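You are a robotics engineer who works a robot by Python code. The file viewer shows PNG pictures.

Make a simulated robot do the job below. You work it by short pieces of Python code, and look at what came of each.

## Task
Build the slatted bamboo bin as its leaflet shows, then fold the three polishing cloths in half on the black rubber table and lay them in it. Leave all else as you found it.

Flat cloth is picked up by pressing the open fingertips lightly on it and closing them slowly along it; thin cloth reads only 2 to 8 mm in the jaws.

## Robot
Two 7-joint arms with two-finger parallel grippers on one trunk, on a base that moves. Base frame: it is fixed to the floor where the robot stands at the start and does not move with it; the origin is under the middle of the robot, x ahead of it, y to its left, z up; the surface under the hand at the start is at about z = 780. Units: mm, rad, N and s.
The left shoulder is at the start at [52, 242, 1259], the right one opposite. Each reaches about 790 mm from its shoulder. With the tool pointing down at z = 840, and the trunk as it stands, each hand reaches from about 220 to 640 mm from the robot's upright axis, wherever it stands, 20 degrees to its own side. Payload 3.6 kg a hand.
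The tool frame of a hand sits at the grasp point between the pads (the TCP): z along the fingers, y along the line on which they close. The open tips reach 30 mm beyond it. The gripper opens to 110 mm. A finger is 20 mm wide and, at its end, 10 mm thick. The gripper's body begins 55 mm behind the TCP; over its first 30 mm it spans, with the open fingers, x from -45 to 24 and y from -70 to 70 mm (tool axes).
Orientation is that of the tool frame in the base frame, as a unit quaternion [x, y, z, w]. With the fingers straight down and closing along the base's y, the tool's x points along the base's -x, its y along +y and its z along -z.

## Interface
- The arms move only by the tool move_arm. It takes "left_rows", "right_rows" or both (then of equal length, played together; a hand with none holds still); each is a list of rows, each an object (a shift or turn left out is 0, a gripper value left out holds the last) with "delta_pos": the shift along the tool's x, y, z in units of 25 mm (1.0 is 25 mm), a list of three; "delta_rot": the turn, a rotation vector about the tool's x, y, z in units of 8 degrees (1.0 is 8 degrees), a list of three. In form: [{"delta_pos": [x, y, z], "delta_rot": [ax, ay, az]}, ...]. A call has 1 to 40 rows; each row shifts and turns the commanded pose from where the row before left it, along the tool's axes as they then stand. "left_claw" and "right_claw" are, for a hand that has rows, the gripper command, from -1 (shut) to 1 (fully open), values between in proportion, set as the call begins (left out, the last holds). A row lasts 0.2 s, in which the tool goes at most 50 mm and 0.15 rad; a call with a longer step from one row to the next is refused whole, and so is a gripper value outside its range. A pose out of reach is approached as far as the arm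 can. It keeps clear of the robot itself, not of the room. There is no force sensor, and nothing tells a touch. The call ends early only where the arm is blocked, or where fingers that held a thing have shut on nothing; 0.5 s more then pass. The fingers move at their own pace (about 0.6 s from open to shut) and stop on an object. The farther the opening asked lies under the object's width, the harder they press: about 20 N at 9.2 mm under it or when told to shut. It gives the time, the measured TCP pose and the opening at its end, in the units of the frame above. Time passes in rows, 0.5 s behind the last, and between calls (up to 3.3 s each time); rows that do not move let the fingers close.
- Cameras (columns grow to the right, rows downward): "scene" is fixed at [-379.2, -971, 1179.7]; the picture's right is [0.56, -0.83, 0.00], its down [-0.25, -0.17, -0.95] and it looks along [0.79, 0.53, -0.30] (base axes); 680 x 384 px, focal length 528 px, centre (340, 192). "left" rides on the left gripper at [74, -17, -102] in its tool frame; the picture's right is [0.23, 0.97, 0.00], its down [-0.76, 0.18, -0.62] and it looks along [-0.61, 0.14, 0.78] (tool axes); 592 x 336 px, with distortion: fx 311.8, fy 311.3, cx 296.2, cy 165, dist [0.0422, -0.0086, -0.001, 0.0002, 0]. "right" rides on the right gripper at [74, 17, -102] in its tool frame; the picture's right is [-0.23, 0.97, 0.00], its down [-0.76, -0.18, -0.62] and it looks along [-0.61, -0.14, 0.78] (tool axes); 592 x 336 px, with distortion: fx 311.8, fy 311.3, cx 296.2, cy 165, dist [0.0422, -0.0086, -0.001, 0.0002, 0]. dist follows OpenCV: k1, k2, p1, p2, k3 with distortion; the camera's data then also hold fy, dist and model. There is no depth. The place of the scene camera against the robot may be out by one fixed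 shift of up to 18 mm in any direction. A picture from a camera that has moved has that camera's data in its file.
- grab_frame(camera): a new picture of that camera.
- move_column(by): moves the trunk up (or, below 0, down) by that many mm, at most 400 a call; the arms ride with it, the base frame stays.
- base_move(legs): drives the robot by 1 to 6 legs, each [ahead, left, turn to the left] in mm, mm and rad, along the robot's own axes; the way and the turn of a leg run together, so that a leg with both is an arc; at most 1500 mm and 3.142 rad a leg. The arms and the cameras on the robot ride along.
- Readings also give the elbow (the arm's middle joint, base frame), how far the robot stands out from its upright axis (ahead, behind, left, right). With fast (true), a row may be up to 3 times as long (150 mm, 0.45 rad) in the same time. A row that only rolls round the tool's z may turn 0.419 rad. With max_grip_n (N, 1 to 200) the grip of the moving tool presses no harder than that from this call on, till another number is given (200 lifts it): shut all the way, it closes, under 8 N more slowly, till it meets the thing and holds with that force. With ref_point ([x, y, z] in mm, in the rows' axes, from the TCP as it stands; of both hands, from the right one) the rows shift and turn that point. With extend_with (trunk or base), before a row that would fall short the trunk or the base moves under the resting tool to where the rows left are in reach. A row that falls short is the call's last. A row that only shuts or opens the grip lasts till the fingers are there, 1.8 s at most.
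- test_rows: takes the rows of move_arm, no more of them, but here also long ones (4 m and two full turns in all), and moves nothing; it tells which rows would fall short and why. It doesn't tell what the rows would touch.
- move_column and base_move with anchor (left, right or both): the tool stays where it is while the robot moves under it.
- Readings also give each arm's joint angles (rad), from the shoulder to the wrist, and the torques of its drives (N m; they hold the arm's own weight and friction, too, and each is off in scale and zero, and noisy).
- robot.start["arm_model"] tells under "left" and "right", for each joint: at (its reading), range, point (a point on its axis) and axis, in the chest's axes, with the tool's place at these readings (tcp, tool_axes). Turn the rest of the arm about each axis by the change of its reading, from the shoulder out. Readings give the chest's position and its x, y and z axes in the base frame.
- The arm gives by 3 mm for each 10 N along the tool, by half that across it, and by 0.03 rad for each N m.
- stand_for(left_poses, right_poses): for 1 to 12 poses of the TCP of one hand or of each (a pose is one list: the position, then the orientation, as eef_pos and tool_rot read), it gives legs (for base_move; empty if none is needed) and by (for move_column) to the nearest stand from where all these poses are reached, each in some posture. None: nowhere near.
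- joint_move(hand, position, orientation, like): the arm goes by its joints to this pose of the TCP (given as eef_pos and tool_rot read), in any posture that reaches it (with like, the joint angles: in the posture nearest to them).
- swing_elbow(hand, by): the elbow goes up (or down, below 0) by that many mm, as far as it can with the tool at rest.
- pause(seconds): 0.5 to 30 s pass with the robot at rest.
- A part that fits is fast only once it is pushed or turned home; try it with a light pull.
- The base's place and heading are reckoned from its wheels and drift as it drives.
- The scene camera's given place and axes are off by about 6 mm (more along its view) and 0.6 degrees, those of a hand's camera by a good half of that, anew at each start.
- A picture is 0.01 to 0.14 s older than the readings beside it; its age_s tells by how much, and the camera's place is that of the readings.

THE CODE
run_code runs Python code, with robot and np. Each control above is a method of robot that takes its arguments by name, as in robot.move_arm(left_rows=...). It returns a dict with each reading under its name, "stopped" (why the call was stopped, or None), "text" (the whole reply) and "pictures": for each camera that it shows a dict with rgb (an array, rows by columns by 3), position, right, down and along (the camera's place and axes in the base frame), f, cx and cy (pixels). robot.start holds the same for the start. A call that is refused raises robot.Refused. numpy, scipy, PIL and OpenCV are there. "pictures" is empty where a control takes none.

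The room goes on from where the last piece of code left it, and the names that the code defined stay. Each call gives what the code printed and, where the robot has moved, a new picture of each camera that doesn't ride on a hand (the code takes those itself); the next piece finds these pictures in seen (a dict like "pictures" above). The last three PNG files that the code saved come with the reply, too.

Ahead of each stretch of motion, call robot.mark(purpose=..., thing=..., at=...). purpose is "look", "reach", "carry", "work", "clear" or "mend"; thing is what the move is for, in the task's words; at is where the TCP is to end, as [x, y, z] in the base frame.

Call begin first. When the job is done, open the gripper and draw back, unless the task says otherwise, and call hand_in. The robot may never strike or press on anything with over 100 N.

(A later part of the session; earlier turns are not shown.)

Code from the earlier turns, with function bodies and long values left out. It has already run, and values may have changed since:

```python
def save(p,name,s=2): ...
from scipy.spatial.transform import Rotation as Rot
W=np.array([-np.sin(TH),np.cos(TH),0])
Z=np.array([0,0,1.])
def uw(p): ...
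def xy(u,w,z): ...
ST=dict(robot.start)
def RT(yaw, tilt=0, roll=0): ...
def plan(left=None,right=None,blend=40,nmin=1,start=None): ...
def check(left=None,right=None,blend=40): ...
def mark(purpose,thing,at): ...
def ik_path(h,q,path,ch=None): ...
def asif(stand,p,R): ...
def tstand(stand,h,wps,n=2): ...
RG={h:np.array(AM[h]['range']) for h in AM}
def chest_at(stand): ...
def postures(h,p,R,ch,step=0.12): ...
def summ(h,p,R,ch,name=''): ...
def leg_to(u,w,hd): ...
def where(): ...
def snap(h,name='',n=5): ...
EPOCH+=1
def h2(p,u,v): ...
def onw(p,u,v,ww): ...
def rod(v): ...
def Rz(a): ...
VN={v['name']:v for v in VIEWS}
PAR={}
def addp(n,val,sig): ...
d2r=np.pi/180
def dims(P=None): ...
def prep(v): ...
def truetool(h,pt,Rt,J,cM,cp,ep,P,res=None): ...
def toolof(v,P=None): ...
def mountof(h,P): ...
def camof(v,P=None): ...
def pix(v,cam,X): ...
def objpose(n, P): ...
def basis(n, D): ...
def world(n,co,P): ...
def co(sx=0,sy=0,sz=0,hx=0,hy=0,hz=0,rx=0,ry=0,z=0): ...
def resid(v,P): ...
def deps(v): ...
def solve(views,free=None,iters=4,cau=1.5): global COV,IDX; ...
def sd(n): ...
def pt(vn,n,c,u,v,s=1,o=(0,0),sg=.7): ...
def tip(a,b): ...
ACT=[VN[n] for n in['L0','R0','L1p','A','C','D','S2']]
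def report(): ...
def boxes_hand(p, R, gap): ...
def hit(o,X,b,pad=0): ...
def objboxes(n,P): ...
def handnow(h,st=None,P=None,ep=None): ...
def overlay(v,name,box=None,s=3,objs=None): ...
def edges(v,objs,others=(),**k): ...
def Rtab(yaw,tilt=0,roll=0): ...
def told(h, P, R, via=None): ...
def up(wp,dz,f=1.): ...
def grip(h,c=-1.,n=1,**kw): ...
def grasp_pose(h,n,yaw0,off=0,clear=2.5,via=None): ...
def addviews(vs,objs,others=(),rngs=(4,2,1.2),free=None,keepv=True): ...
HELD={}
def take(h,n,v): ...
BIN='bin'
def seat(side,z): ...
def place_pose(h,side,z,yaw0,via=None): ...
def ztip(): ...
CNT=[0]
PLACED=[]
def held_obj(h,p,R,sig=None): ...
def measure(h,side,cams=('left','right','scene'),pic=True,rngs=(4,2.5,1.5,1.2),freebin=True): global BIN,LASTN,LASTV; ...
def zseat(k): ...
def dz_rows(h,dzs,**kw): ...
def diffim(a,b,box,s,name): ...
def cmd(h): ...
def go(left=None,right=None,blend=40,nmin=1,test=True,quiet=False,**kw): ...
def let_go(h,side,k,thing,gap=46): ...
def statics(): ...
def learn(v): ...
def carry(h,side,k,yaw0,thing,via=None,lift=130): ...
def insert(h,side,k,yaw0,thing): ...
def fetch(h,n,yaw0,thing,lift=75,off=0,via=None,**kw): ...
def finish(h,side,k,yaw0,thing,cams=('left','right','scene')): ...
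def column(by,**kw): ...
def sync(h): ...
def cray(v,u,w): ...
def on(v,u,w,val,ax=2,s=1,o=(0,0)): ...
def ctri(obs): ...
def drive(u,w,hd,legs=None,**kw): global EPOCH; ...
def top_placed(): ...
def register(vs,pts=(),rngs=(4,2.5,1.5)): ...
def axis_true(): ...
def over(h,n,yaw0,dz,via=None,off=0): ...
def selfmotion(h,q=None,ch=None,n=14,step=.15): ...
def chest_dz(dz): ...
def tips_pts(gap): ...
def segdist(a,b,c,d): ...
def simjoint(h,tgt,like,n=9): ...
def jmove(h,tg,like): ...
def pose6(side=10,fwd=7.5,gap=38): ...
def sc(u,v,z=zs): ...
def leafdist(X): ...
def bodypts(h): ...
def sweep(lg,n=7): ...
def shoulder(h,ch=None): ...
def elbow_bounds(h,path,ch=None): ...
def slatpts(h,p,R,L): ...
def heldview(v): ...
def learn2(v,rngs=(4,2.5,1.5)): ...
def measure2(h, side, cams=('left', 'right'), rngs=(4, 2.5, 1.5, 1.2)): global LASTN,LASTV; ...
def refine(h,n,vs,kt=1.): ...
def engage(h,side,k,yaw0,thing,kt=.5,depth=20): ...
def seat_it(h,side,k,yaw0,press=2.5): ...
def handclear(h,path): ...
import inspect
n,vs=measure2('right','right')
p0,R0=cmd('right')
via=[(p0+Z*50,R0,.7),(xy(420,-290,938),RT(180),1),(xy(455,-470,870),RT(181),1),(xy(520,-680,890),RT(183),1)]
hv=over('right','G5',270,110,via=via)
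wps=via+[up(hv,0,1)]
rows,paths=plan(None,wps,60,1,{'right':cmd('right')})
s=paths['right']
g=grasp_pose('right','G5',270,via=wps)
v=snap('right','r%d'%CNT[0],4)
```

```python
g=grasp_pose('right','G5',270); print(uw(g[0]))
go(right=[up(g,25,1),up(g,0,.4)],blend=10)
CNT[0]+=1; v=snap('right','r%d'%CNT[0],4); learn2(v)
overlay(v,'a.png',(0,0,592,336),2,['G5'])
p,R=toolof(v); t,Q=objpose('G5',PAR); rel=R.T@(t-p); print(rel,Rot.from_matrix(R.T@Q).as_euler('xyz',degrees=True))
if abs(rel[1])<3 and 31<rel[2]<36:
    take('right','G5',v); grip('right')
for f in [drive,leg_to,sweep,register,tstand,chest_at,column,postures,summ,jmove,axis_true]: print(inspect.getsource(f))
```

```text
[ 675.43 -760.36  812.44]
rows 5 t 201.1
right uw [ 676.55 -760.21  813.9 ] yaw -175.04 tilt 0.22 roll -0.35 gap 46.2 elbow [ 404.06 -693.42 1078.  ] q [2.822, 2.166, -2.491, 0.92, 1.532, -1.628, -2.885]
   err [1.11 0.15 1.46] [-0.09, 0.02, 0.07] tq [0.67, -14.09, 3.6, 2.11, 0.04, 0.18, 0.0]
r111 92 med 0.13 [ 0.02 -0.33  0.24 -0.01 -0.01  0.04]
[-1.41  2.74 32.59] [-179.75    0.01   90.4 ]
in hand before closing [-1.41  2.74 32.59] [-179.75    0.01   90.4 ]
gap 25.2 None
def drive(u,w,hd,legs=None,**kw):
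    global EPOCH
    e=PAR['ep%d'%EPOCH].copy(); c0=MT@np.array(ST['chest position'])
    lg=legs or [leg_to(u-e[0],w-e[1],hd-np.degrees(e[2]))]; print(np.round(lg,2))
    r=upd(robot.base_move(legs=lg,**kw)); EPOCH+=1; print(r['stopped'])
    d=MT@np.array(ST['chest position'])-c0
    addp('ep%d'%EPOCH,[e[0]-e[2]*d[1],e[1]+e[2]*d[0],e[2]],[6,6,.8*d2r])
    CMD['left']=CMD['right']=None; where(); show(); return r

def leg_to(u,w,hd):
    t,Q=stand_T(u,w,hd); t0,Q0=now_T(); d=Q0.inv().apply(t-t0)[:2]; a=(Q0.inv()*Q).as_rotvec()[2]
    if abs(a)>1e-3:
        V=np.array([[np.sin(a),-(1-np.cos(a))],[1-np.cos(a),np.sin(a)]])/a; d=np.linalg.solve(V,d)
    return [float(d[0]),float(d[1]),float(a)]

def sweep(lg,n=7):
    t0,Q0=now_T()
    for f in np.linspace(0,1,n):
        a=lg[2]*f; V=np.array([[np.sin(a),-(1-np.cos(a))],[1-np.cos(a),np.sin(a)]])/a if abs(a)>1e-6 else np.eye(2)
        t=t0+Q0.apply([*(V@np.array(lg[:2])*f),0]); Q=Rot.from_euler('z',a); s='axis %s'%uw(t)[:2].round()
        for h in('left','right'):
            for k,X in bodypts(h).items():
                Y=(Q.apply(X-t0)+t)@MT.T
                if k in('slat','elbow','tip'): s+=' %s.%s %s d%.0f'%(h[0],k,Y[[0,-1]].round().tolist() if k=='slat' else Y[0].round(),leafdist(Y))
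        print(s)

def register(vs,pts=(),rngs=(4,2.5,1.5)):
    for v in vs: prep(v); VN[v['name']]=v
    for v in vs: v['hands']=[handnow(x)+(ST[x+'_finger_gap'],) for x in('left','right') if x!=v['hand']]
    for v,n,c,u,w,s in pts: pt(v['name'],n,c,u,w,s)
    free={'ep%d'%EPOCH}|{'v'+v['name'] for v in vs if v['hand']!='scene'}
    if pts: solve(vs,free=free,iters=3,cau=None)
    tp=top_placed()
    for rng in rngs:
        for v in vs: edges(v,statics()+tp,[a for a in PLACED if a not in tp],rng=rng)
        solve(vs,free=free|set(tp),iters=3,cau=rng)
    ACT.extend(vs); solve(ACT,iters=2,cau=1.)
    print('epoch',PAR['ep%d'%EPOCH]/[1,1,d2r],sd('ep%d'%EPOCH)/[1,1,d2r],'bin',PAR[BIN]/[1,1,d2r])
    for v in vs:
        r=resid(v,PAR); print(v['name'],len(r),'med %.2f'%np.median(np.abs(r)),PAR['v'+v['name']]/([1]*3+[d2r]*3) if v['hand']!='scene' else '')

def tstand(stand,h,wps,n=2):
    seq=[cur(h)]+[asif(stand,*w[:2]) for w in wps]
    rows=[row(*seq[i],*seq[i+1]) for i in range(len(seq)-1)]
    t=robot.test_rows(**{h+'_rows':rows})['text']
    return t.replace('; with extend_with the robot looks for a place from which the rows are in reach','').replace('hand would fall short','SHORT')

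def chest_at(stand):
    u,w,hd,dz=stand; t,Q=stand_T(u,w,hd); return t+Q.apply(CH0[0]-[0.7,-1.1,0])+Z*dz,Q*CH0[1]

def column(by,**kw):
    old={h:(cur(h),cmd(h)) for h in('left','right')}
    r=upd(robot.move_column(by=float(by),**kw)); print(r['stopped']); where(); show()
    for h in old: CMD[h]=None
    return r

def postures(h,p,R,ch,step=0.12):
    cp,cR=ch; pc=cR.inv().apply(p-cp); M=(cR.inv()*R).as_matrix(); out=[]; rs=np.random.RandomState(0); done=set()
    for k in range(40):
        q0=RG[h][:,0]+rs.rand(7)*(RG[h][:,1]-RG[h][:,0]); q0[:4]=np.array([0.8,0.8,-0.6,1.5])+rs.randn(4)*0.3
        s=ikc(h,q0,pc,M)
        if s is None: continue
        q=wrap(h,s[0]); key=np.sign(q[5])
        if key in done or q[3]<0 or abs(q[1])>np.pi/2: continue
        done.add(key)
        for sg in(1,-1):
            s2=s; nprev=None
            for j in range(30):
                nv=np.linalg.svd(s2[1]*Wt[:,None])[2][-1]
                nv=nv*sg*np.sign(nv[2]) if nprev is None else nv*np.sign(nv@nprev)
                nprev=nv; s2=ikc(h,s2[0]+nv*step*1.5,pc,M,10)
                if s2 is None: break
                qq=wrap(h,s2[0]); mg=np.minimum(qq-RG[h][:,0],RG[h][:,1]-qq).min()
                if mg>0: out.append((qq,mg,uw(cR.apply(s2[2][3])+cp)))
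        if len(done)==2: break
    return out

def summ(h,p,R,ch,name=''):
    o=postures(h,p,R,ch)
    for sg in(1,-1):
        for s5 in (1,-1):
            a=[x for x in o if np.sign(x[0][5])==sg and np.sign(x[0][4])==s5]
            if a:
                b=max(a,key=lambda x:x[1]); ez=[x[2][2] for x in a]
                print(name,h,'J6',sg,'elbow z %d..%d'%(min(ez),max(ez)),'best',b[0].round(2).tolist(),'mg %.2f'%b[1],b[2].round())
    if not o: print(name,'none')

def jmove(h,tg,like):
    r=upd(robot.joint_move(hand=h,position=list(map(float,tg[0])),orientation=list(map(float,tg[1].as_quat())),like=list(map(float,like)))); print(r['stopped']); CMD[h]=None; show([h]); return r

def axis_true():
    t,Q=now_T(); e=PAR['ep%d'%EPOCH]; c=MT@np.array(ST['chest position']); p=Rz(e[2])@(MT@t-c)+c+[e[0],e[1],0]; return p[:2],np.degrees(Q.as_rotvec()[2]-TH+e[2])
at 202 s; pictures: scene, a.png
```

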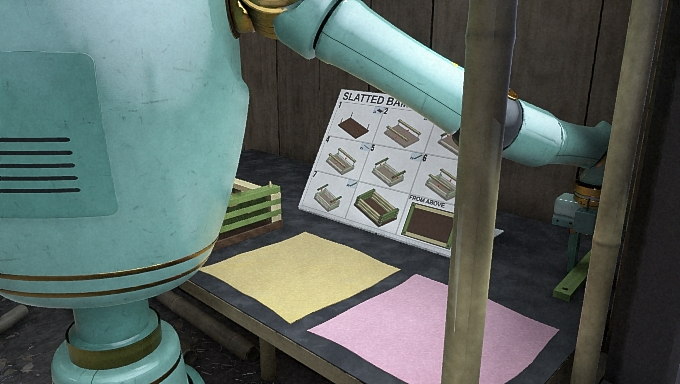

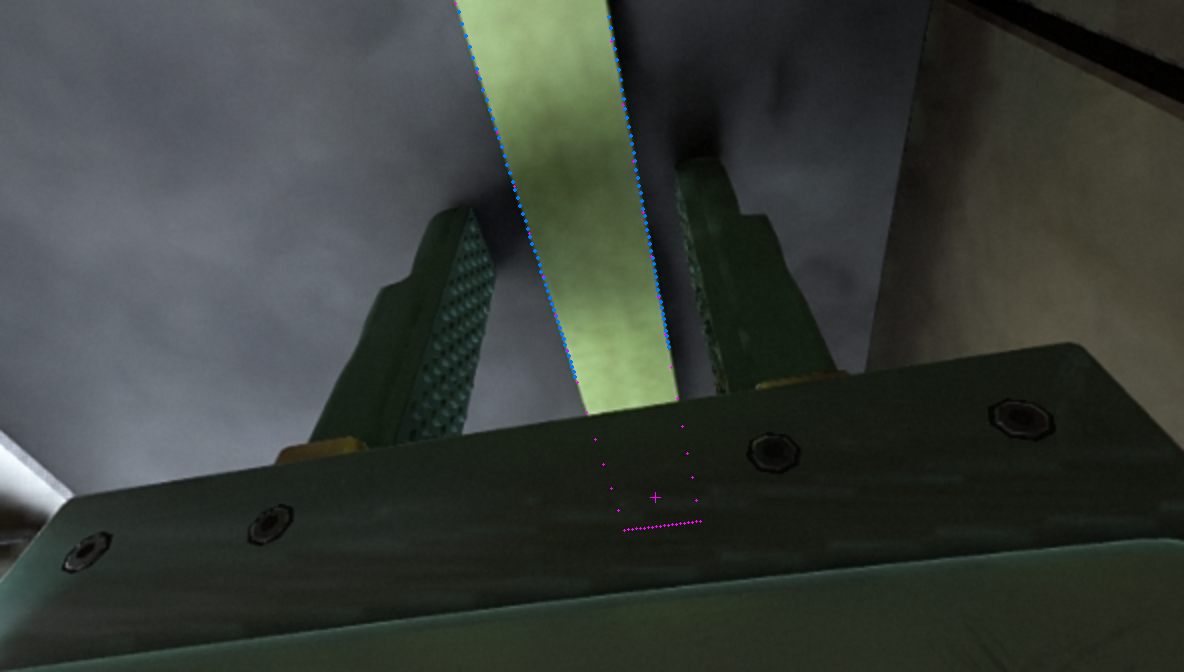

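```python
print(RG['right'].T)
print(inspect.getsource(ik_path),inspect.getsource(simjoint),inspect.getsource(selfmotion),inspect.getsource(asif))
p0,R0=cmd('right')
via=[(p0+Z*40+W*8,R0,.7),(xy(475,-670,865),RT(183),1),(xy(440,-470,862),RT(186),1),(xy(420,-290,940),RT(196),1),(xy(345,-60,945),RT(208),1)]
rows,paths=plan(None,via,60,1,{'right':cmd('right')})
s=paths['right']; print(len(s),check(right=via,blend=60))
Q=ik_path('right',ST['right_joint angles'],s)
for (p,R),q in zip(s,Q): 
    X=slatpts('right',p,R,224); print(uw(p).round(),round(leafdist(X)),X[:,2].min().round(),np.round(q[0],2),[np.round(a) for a in q[1:]])
print(elbow_bounds('right',s),handclear('right',s))
```

```text
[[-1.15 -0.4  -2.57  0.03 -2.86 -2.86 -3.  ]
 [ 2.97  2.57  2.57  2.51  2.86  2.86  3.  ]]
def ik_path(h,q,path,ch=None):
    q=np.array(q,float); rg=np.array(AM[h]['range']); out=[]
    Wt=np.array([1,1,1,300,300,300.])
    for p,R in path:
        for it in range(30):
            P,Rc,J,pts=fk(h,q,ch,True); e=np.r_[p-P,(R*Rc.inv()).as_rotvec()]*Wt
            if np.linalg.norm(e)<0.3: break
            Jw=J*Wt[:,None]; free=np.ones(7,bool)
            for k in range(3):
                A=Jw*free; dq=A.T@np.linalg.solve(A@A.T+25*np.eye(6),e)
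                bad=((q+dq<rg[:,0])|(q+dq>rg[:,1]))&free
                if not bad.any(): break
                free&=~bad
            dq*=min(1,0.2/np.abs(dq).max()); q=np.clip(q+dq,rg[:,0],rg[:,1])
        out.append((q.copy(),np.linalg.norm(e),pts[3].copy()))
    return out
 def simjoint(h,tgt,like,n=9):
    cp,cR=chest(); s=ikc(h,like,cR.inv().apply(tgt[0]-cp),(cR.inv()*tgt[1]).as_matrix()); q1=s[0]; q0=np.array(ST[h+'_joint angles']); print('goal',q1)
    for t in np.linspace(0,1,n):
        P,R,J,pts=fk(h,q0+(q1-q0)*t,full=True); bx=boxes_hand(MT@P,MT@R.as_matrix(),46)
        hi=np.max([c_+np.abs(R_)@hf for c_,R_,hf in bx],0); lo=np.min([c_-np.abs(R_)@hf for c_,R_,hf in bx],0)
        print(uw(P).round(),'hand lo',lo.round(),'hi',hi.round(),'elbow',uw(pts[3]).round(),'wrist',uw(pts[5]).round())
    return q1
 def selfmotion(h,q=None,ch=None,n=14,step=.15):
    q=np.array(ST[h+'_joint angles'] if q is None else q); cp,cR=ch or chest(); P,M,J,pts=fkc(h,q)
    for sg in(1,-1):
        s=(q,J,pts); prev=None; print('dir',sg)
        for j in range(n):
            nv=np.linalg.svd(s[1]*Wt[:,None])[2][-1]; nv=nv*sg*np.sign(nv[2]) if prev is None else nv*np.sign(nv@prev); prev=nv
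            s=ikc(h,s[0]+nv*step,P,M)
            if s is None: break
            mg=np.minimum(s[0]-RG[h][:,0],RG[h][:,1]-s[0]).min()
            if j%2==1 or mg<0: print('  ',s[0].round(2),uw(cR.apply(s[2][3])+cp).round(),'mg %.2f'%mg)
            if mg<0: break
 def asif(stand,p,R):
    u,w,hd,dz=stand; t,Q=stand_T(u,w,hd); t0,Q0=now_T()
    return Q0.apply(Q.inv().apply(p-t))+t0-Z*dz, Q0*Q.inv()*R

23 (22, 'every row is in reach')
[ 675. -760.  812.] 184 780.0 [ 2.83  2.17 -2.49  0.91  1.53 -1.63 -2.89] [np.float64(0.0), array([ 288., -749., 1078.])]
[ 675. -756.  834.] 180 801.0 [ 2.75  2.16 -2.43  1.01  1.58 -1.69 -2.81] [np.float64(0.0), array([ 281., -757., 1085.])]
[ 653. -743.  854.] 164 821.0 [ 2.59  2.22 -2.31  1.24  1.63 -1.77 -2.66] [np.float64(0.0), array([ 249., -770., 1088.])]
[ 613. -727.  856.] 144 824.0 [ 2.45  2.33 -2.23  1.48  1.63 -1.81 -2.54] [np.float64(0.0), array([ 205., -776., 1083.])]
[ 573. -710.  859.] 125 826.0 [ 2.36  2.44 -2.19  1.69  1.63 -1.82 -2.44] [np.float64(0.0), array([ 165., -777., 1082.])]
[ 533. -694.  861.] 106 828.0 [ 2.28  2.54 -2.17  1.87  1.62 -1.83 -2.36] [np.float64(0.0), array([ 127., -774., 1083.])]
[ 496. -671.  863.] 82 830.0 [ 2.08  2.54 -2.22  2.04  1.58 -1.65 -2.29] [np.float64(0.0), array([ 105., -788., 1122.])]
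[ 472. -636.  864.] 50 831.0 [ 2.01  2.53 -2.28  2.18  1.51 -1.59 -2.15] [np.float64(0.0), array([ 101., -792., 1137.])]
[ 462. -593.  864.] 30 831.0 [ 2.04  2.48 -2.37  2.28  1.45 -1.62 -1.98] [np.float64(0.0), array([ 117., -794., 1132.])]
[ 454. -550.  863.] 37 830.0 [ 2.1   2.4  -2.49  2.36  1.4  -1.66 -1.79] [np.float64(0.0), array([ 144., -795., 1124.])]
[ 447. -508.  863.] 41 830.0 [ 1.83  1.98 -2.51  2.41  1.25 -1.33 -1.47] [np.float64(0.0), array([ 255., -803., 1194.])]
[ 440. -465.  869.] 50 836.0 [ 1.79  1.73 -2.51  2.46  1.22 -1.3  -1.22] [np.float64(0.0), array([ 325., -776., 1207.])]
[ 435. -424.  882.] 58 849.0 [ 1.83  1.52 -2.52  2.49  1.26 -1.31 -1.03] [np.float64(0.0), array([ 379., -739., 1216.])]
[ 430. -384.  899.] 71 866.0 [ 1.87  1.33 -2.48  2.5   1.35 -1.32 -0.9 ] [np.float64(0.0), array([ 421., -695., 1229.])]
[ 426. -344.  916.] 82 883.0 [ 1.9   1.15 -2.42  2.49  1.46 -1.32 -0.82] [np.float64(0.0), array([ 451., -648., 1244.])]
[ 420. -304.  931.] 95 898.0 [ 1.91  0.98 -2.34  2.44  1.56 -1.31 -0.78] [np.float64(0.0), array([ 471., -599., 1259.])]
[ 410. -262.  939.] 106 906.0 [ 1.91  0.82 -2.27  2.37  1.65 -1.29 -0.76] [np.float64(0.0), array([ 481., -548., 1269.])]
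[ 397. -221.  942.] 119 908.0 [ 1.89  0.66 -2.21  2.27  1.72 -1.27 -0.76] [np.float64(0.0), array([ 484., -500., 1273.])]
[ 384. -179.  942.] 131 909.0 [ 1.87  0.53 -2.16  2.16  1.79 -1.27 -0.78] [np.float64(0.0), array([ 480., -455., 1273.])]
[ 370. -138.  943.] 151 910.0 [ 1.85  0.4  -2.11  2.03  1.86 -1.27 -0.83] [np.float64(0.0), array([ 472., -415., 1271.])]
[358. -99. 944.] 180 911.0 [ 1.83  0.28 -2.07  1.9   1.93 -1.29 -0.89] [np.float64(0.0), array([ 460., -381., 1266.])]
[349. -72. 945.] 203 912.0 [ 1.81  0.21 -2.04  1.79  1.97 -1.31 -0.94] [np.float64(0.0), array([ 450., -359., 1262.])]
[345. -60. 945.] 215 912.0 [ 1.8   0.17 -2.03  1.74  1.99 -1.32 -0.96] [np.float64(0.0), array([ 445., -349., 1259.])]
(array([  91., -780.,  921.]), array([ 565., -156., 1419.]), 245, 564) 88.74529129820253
at 202 s; pictures: scene
```

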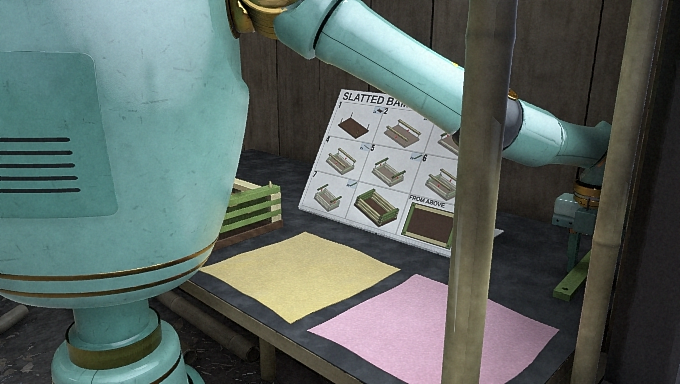

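```python
mark('carry','short slat',xy(353,134,921))
go(right=via,blend=60)
print(axis_true(),PAR['ep%d'%EPOCH])
e=PAR['ep%d'%EPOCH]
lg=leg_to(-40-e[0],40-e[1],15-np.degrees(e[2])); print(lg); sweep(lg,9)
```

```text
rows 22 t 207.5
right uw [344.6  -60.48 944.2 ] yaw -151.91 tilt -0.23 roll -0.04 gap 25.2 elbow [ 506.43 -287.83 1212.  ] q [1.632, 0.237, -1.836, 1.752, 1.929, -1.559, -0.874]
   err [-0.4  -0.48 -0.8 ] [0.04, -0.23, 0.09] tq [21.21, 0.0, 5.47, -0.53, -0.02, 0.11, -0.08]
(array([  47.98, -325.14]), np.float64(43.060528415801805)) [ 6.99  6.82 -0.01]
[105.21867863944182, 364.8751181954373, -0.48974861070517]
axis [  41. -332.] l.tip [255.  77. 994.] d441 l.elbow [ -93.  173. 1122.] d812 r.tip [344. -61. 915.] d276 r.elbow [ 506. -287. 1212.] d274 r.slat [[184.0, -147.0, 919.0], [504.0, 25.0, 921.0]] d216
axis [  21. -290.] l.tip [259. 106. 994.] d454 l.elbow [ -83.  223. 1122.] d825 r.tip [339. -37. 915.] d289 r.elbow [ 487. -273. 1212.] d288 r.slat [[174.0, -113.0, 919.0], [505.0, 39.0, 921.0]] d227
axis [   3. -246.] l.tip [264. 134. 994.] d467 l.elbow [ -69.  272. 1122.] d838 r.tip [336. -13. 915.] d302 r.elbow [ 469. -258. 1212.] d303 r.slat [[166.0, -79.0, 919.0], [506.0, 53.0, 921.0]] d238
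axis [ -13. -201.] l.tip [272. 162. 994.] d480 l.elbow [ -53.  320. 1122.] d851 r.tip [334.  11. 915.] d315 r.elbow [ 452. -241. 1212.] d316 r.slat [[161.0, -44.0, 919.0], [508.0, 66.0, 921.0]] d249
axis [ -25. -155.] l.tip [281. 190. 994.] d493 l.elbow [ -33.  367. 1122.] d865 r.tip [334.  35. 915.] d328 r.elbow [ 437. -224. 1212.] d330 r.slat [[158.0, -9.0, 919.0], [511.0, 80.0, 921.0]] d260
axis [ -35. -109.] l.tip [292. 217. 994.] d505 l.elbow [ -11.  413. 1122.] d878 r.tip [335.  59. 915.] d342 r.elbow [ 422. -206. 1212.] d342 r.slat [[157.0, 26.0, 919.0], [514.0, 93.0, 921.0]] d270
axis [-42. -62.] l.tip [304. 243. 994.] d518 l.elbow [  14.  458. 1122.] d892 r.tip [338.  83. 915.] d355 r.elbow [ 408. -187. 1212.] d354 r.slat [[158.0, 61.0, 919.0], [519.0, 106.0, 921.0]] d281
axis [-46. -14.] l.tip [318. 269. 994.] d530 l.elbow [  42.  501. 1122.] d904 r.tip [342. 107. 915.] d369 r.elbow [ 396. -167. 1212.] d364 r.slat [[161.0, 96.0, 919.0], [524.0, 119.0, 921.0]] d290
axis [-47.  33.] l.tip [334. 294. 994.] d542 l.elbow [  72.  542. 1122.] d917 r.tip [348. 131. 915.] d383 r.elbow [ 384. -146. 1212.] d373 r.slat [[166.0, 130.0, 919.0], [530.0, 131.0, 921.0]] d300
at 208 s; pictures: scene
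```

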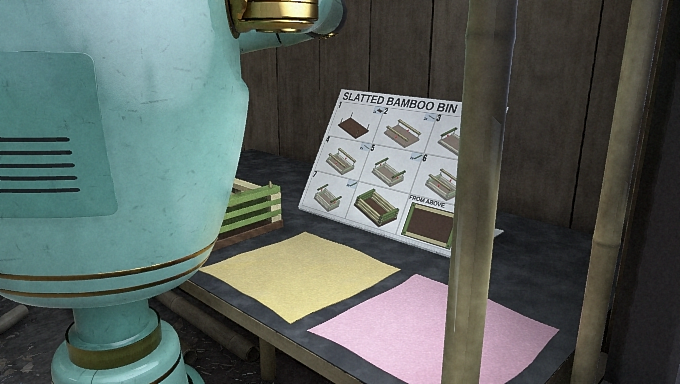

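```python
save(robot.start['pictures']['scene'],'a.png',2)
print([k for k in VN])
import os; print(sorted(os.listdir('.'))[:60])
```

```text
['L0', 'R0', 'L1p', 'A', 'B', 'S1', 'C', 'S2', 'D', 'S0', 'E', 'l1', 'r1', 's1', 'l4', 'r4', 's4', 'l7', 'r7', 's7', 'l10', 'r10', 's10', 'l13', 'r13', 's13', 'l16', 'r16', 's16', 'l19', 'r19', 's19', 'l22', 'r22', 's22', 'E2', 'l25', 'r25', 's25', 'l28', 'r28', 's28', 'E31', 'l32', 'r32', 's32', 'l35', 'r35', 's35', 'E38', 'l39', 'r39', 's39', 'l42', 'r42', 's42', 'E45', 'l46', 'r46', 's46', 'l49', 'r49', 's49', 'A2', 'B2', 'E52', 'E53', 'l54', 'r54', 's54', 'l57', 'r57', 's57', 'l60', 'r60', 's60', 'E63', 'l64', 'r64', 's64', 'l67', 'r67', 's67', 'E70', 'E71', 'E75', 'E76', 'B3', 'E77', 'E78', 'E79', 'E80', 'l83', 'r83', 'l86', 'r86', 'l89', 'r89', 'E92', 'l94', 'r94', 'l96', 'r96', 'A4', 'B4', 'E98', 'E99', 'l100', 'r100', 's100', 'l102', 'r102', 'r104', 'r105', 'l106', 'r106', 'l108', 'r108', 'r110', 'r111']
['.link', '.mark', '.new', '.shown', 'a.png', 'b.png', 'c.png', 'left.png', 'now.json', 'pics', 'printed.txt', 'right.png', 'scene.png']
at 208 s; pictures: a.png
```

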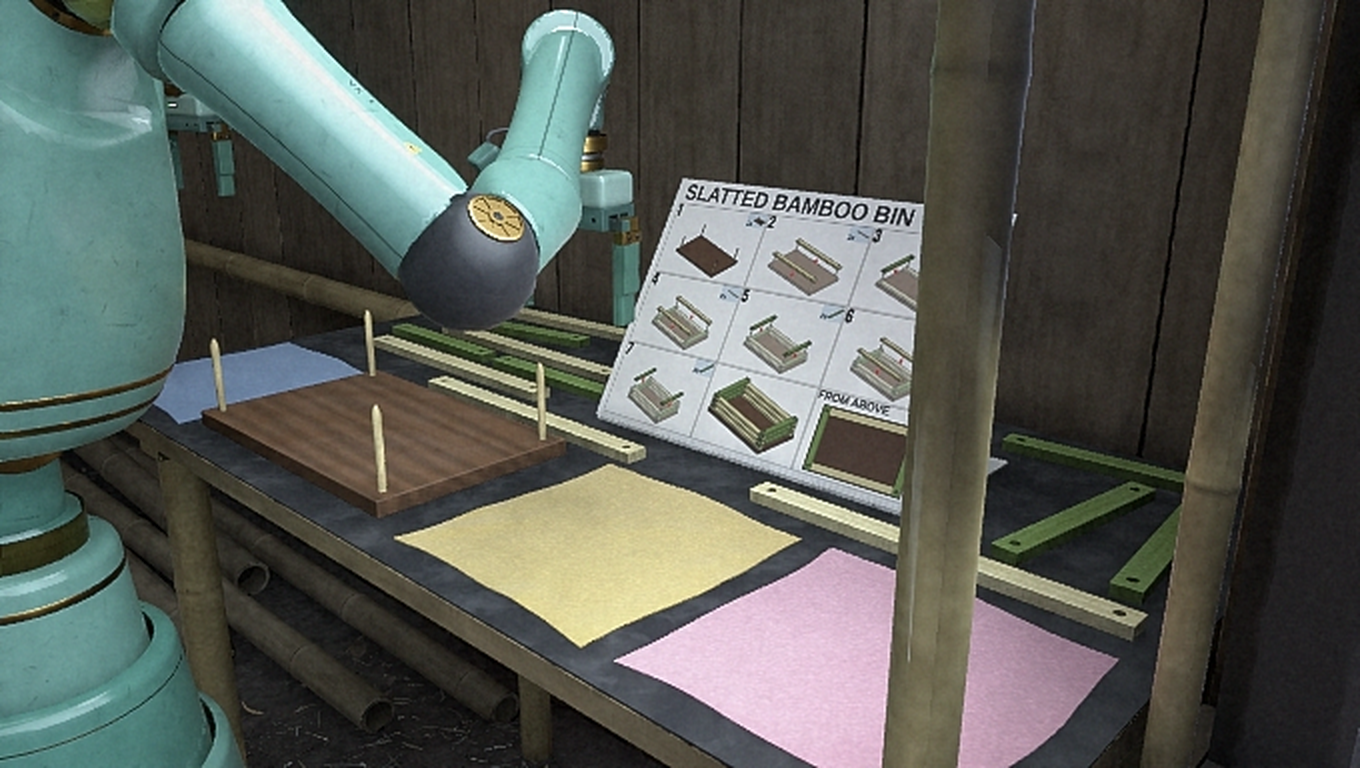

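```python
mark('carry','short slat',xy(353,134,944))
drive(-40,40,15)
CNT[0]+=1
vl=snap('left','l%d'%CNT[0],4); vr=snap('right','r%d'%CNT[0],4); vsn=snap('scene','s%d'%CNT[0],8)
for v in (vl,vr,vsn): prep(v); VN[v['name']]=v
overlay(vl,'a.png',(0,0,592,336),2,[BIN]); overlay(vr,'b.png',(0,0,592,336),2,[BIN]); save(vsn,'c.png',2)
```

```text
[[105.22 364.88  -0.49]]
None
base uw [-49.43  30.59] hd 17.79 chest [ -13.83   42.23 1235.9 ] pitch 6.2 out [510.0, 320.0, 540.0, 350.0] travel [-349.0, 414.0]
left uw [ 317.37  315.3  1021.2 ] yaw -67.74 tilt 24.79 roll -0.37 gap 109.9 elbow [  52.83  544.45 1122.  ] q [1.082, 0.845, -0.955, 2.005, 2.012, -1.768, 0.079]
right uw [341.96 142.2  944.3 ] yaw -178.25 tilt -0.24 roll -0.21 gap 25.2 elbow [ 386.31 -132.85 1213.  ] q [1.632, 0.236, -1.838, 1.749, 1.934, -1.56, -0.874]
at 210 s; pictures: scene, a.png, b.png, c.png
```

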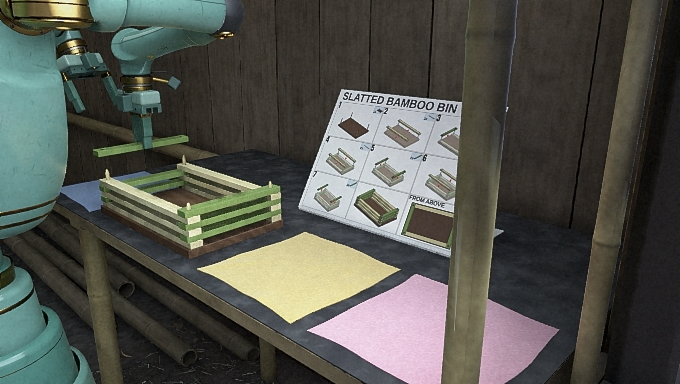

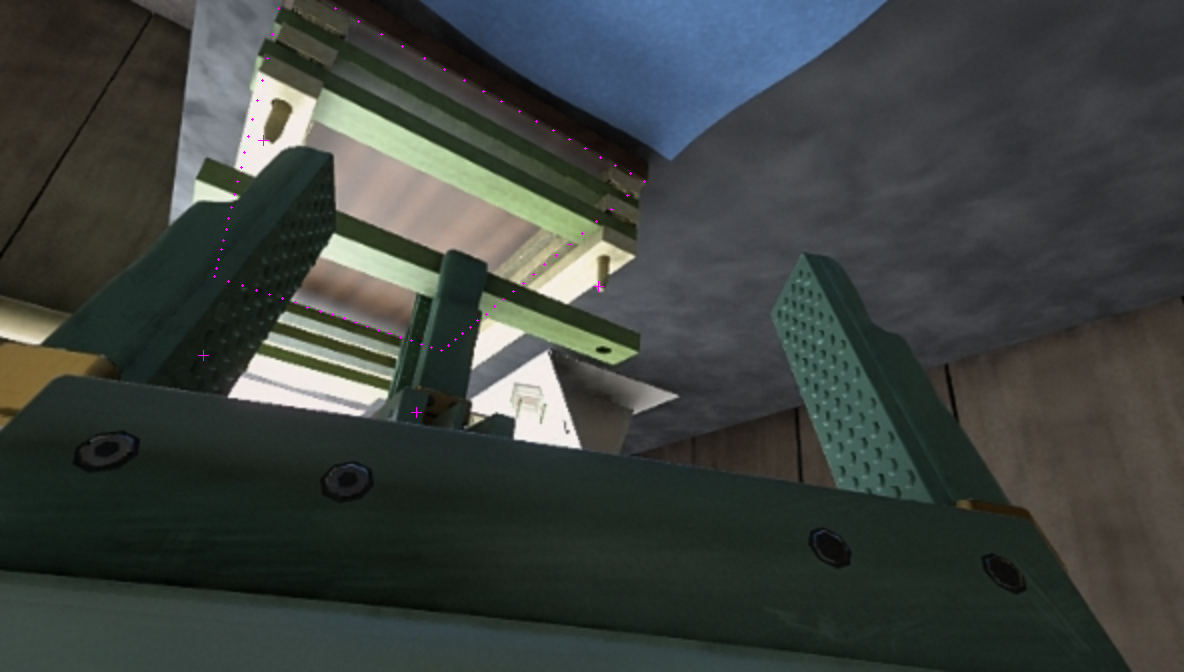

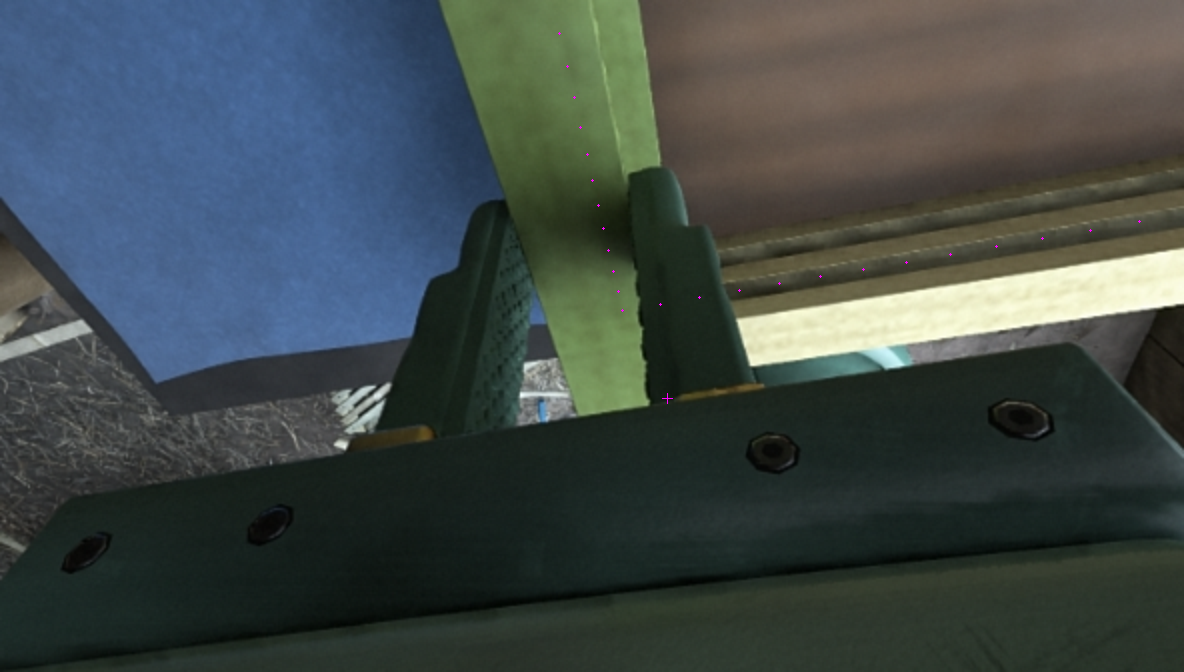

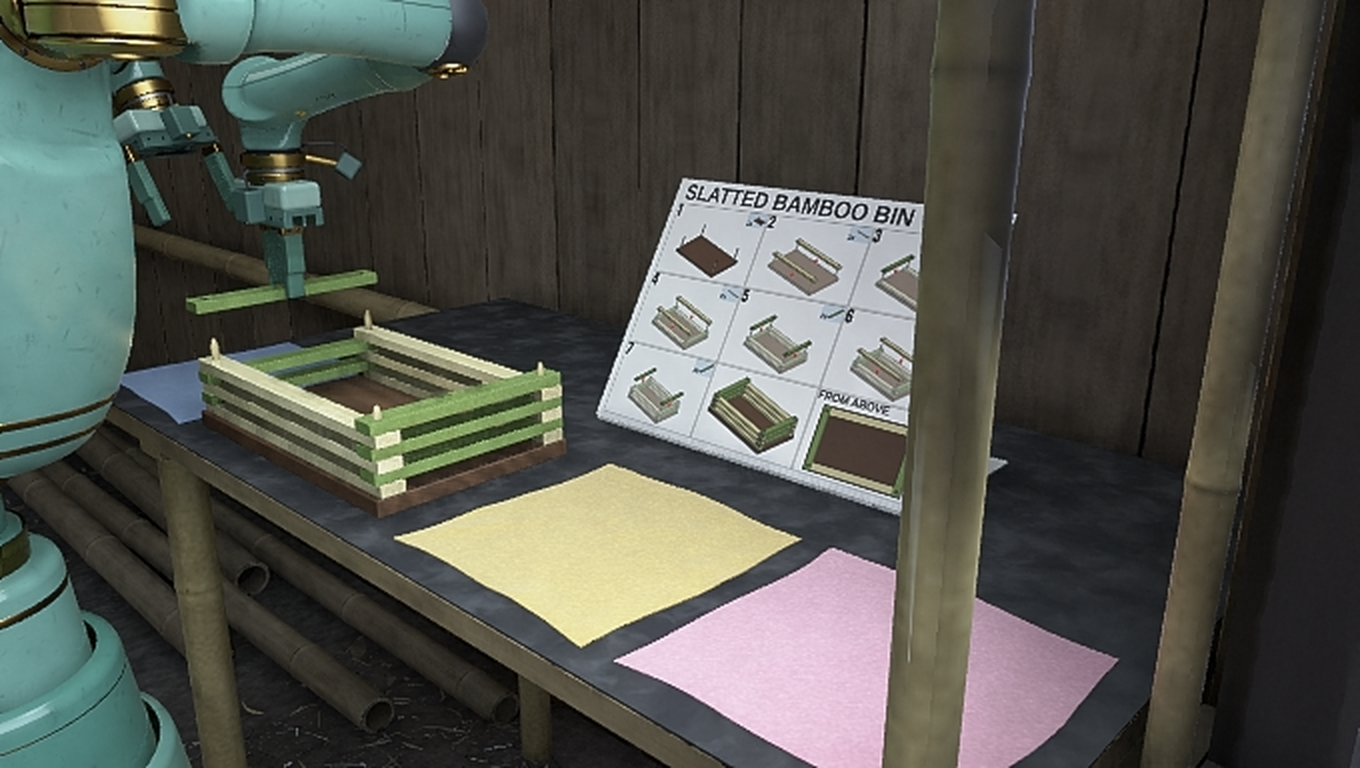

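```python
def register2(vs,pts=(),rngs=(4,2.5,1.5)):
    for v in vs: prep(v); VN[v['name']]=v
    for v in vs: v['hands']=[handnow(x)+(ST[x+'_finger_gap'],) for x in('left','right') if x!=v['hand']]
    for v,n,c,u,w,s in pts: pt(v['name'],n,c,u,w,s)
    free={'ep%d'%EPOCH}|{'v'+v['name'] for v in vs if v['hand']!='scene'}
    if pts: solve(vs,free=free,iters=3,cau=None)
    tp=top_placed()
    for rng in rngs:
        oth=[held_obj(x,*handnow(x)) for x in HELD]
        for v in vs: edges(v,statics()+tp,[a for a in PLACED if a not in tp]+oth,rng=rng)
        solve(vs,free=free|set(tp),iters=3,cau=rng)
    ACT.extend(vs); solve(ACT,iters=2,cau=1.)
    print('epoch',PAR['ep%d'%EPOCH]/[1,1,d2r],sd('ep%d'%EPOCH)/[1,1,d2r],'bin',PAR[BIN]/[1,1,d2r])
    for v in vs:
        r=resid(v,PAR); print(v['name'],len(r),'med %.2f'%np.median(np.abs(r)),PAR['v'+v['name']]/([1]*3+[d2r]*3) if v['hand']!='scene' else '')
register2([vl,vr,vsn],[(vl,BIN,tip(-1,1),271,141,2),(vl,BIN,tip(1,1),601,290,2)])
overlay(vl,'a.png',(60,0,400,220),4,[BIN]); overlay(vr,'b.png',(0,0,592,336),2,[BIN]); print(axis_true())
```

```text
epoch [ 9.28  4.43 -0.18] [0.83 1.47 0.16] bin [353.11 -32.22   0.19]
l112 55 med 0.12 [ 0.12 -0.02 -0.36  0.05 -0.    0.  ]
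r112 51 med 0.13 [-0.13 -0.    0.02  0.02  0.    0.01]
s112 120 med 0.12 
(array([-40.18,  35.13]), np.float64(17.61386700178994))
at 210 s; pictures: a.png, b.png
```

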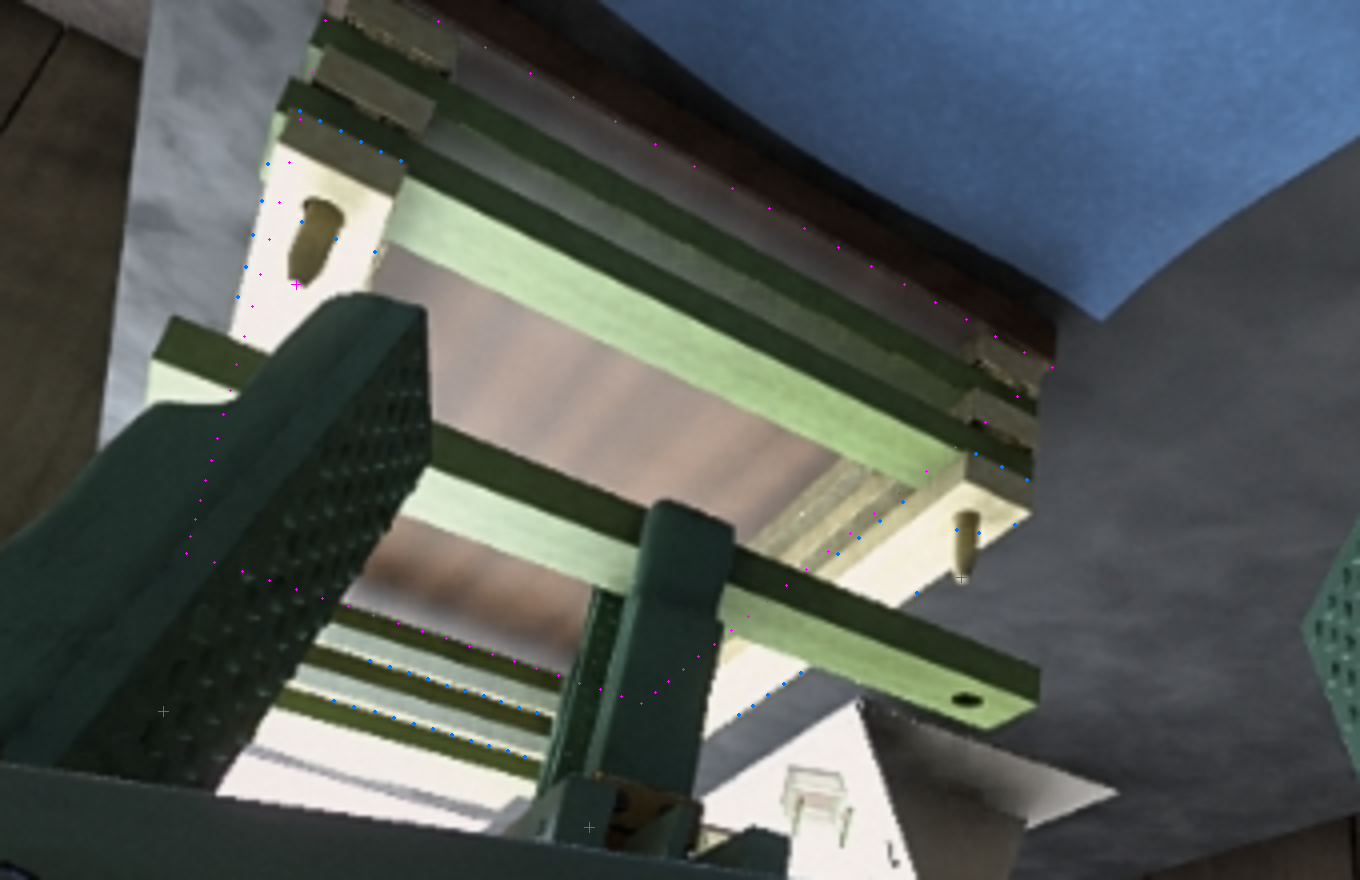

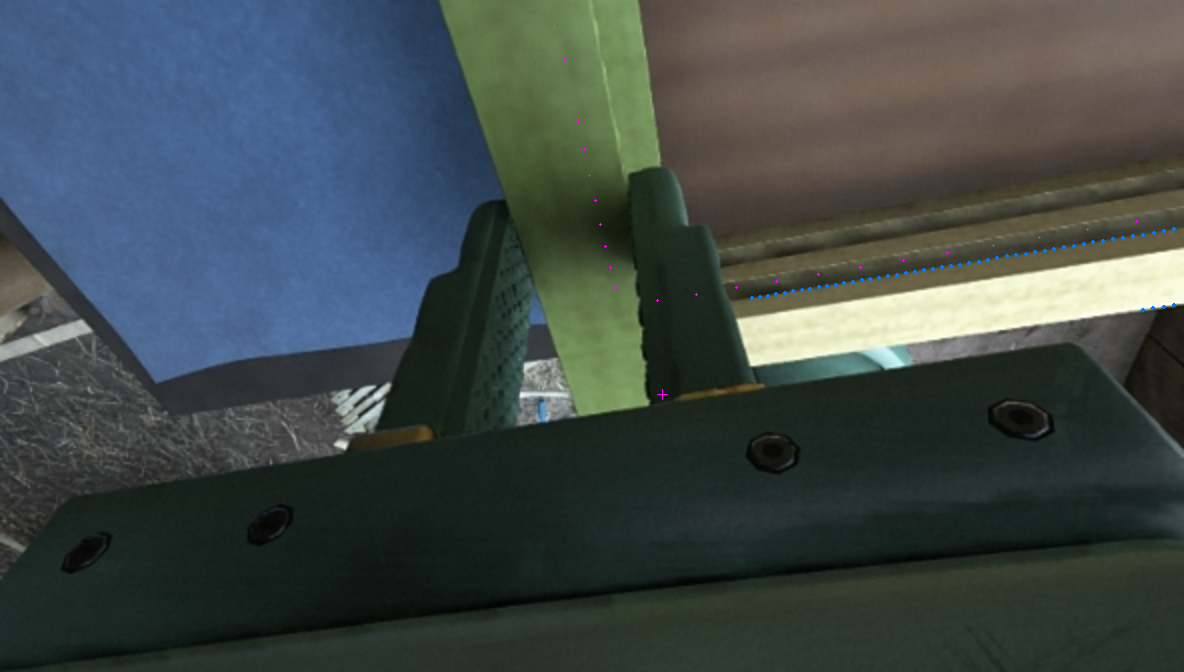

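```python
tg=place_pose('right','left',ztip()+7,180); print(uw(tg[0]))
mark('carry','short slat',tg[0])
go(right=[up(tg,10,.6),up(tg,0,.4)],blend=8)
sync('right')
n,vs=measure2('right','left',('left','right','scene'))
```

```text
[343.23 132.14 919.19]
rows 2 t 211.1
right uw [343.12 131.96 919.  ] yaw -179.06 tilt 0.24 roll 0.10 gap 25.2 elbow [ 385.77 -142.05 1194.9 ] q [1.578, 0.264, -1.855, 1.749, 1.862, -1.524, -0.887]
   err [-0.11 -0.19 -0.19] [0.25, -0.03, 0.19] tq [21.85, -0.84, 5.26, -0.13, 0.03, 0.0, 0.0]
points [('l116', 56, 95, 0.12), ('r116', 42, 84, 0.12), ('s116', 34, 159, 0.15)]
l116 [ 0.03  0.41 -0.46  0.02 -0.01 -0.  ]
r116 [-0.27 -0.55 -0.1   0.01  0.01  0.03]
slat - predicted [ 0.59 -0.74  0.39 -0.07  0.81 -0.22] sd [0.4  0.37 0.19 0.12 0.42 0.12]
  hole - peg tip [ 0.78 -0.52  7.69]
  hole - peg tip [ 0.78 -0.62  8.07]
at 211 s; pictures: scene, a.png, b.png, c.png
```

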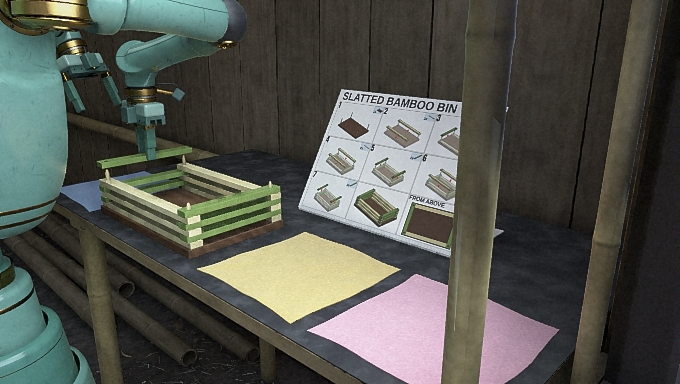

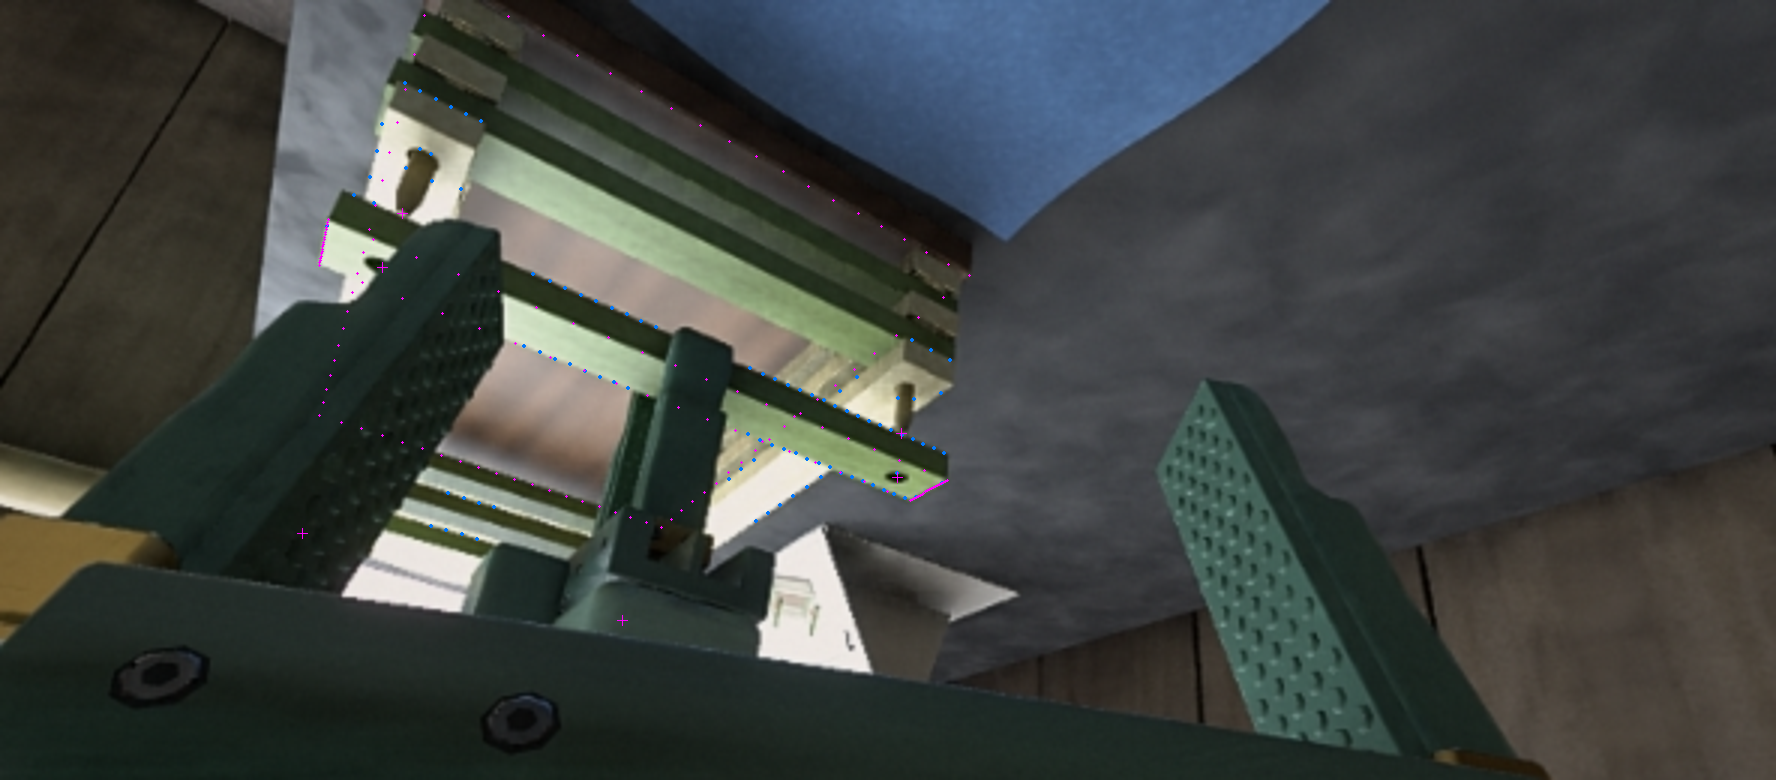

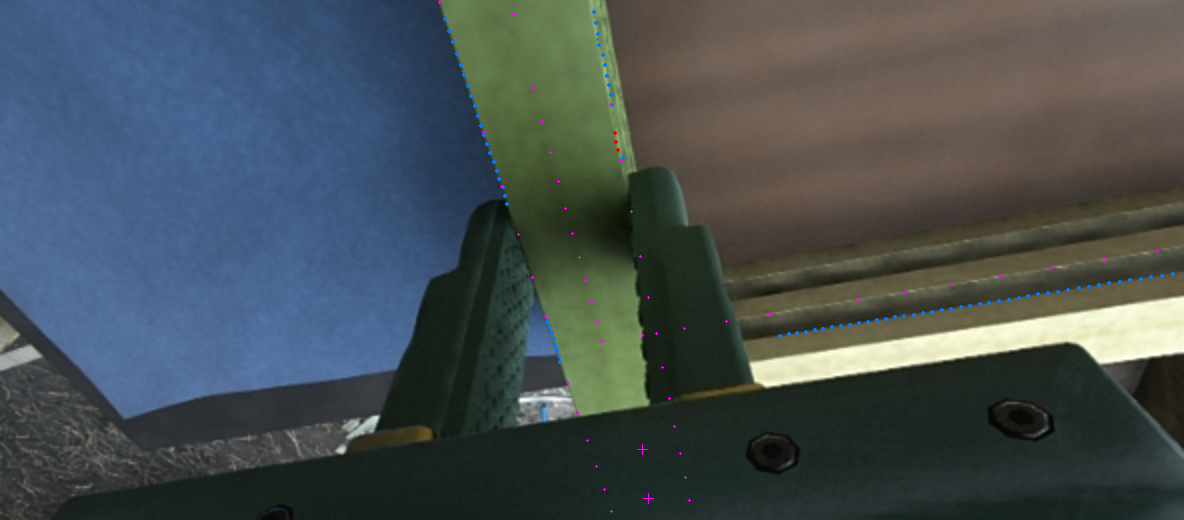

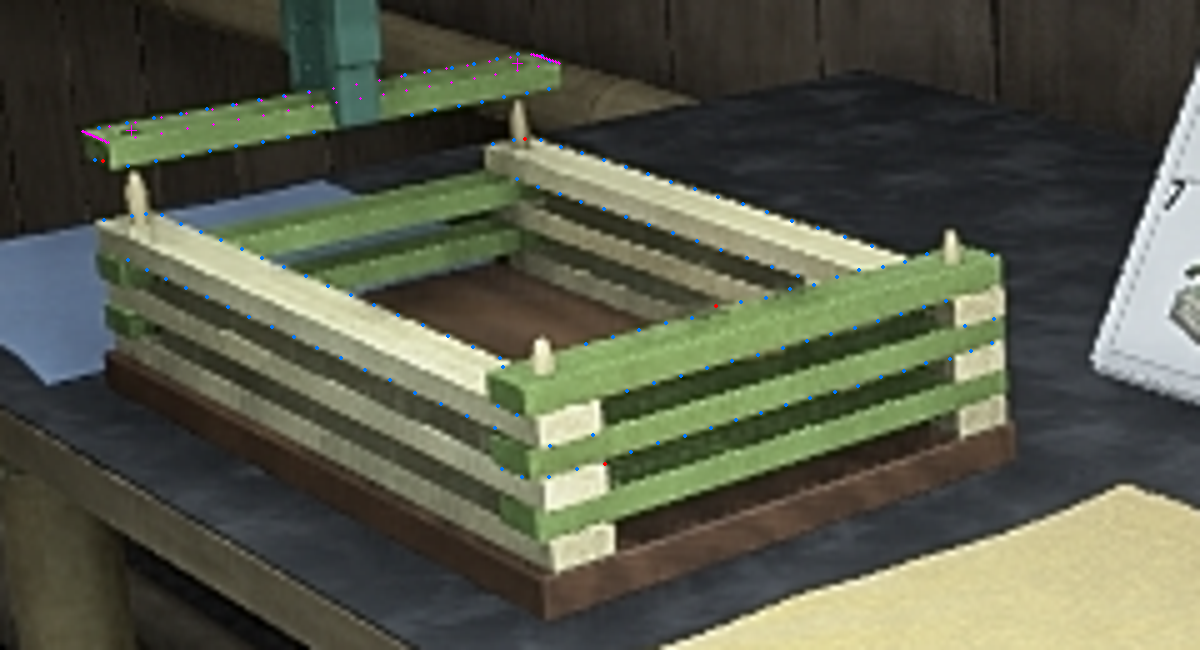

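```python
insert('right','left',5,180,'short slat')
n,vs=measure2('right','left',('left','right','scene'))
print(PAR[n],zseat(5))
```

```text
rows 4 t 212.1
right uw [342.79 132.71 888.1 ] yaw -178.95 tilt 0.30 roll -0.60 gap 25.2 elbow [ 381.69 -135.62 1174.9 ] q [1.513, 0.239, -1.878, 1.689, 1.803, -1.497, -0.909]
   err [ 0.64 -0.26  1.99] [-0.18, 0.2, 0.13] tq [19.15, -0.92, 4.32, 0.17, 0.15, 0.05, -0.15]
points [('l118', 58, 80, 0.2), ('r118', 46, 46, 0.23), ('s118', 32, 149, 0.16)]
l118 [ 0.14  0.56 -0.14  0.06 -0.01 -0.03]
r118 [-0.03  1.92 -5.68  0.07  0.03  0.04]
slat - predicted [-0.64  0.47  1.22 -0.05 -0.12 -0.19] sd [0.42 0.35 0.21 0.13 0.46 0.13]
  hole - peg tip [  0.19  -0.02 -21.59]
  hole - peg tip [  0.19   0.52 -20.69]
[352.76 133.98 858.    -0.    -0.01  -1.57] 856.0174255005479
at 212 s; pictures: scene, a.png, b.png, c.png
```

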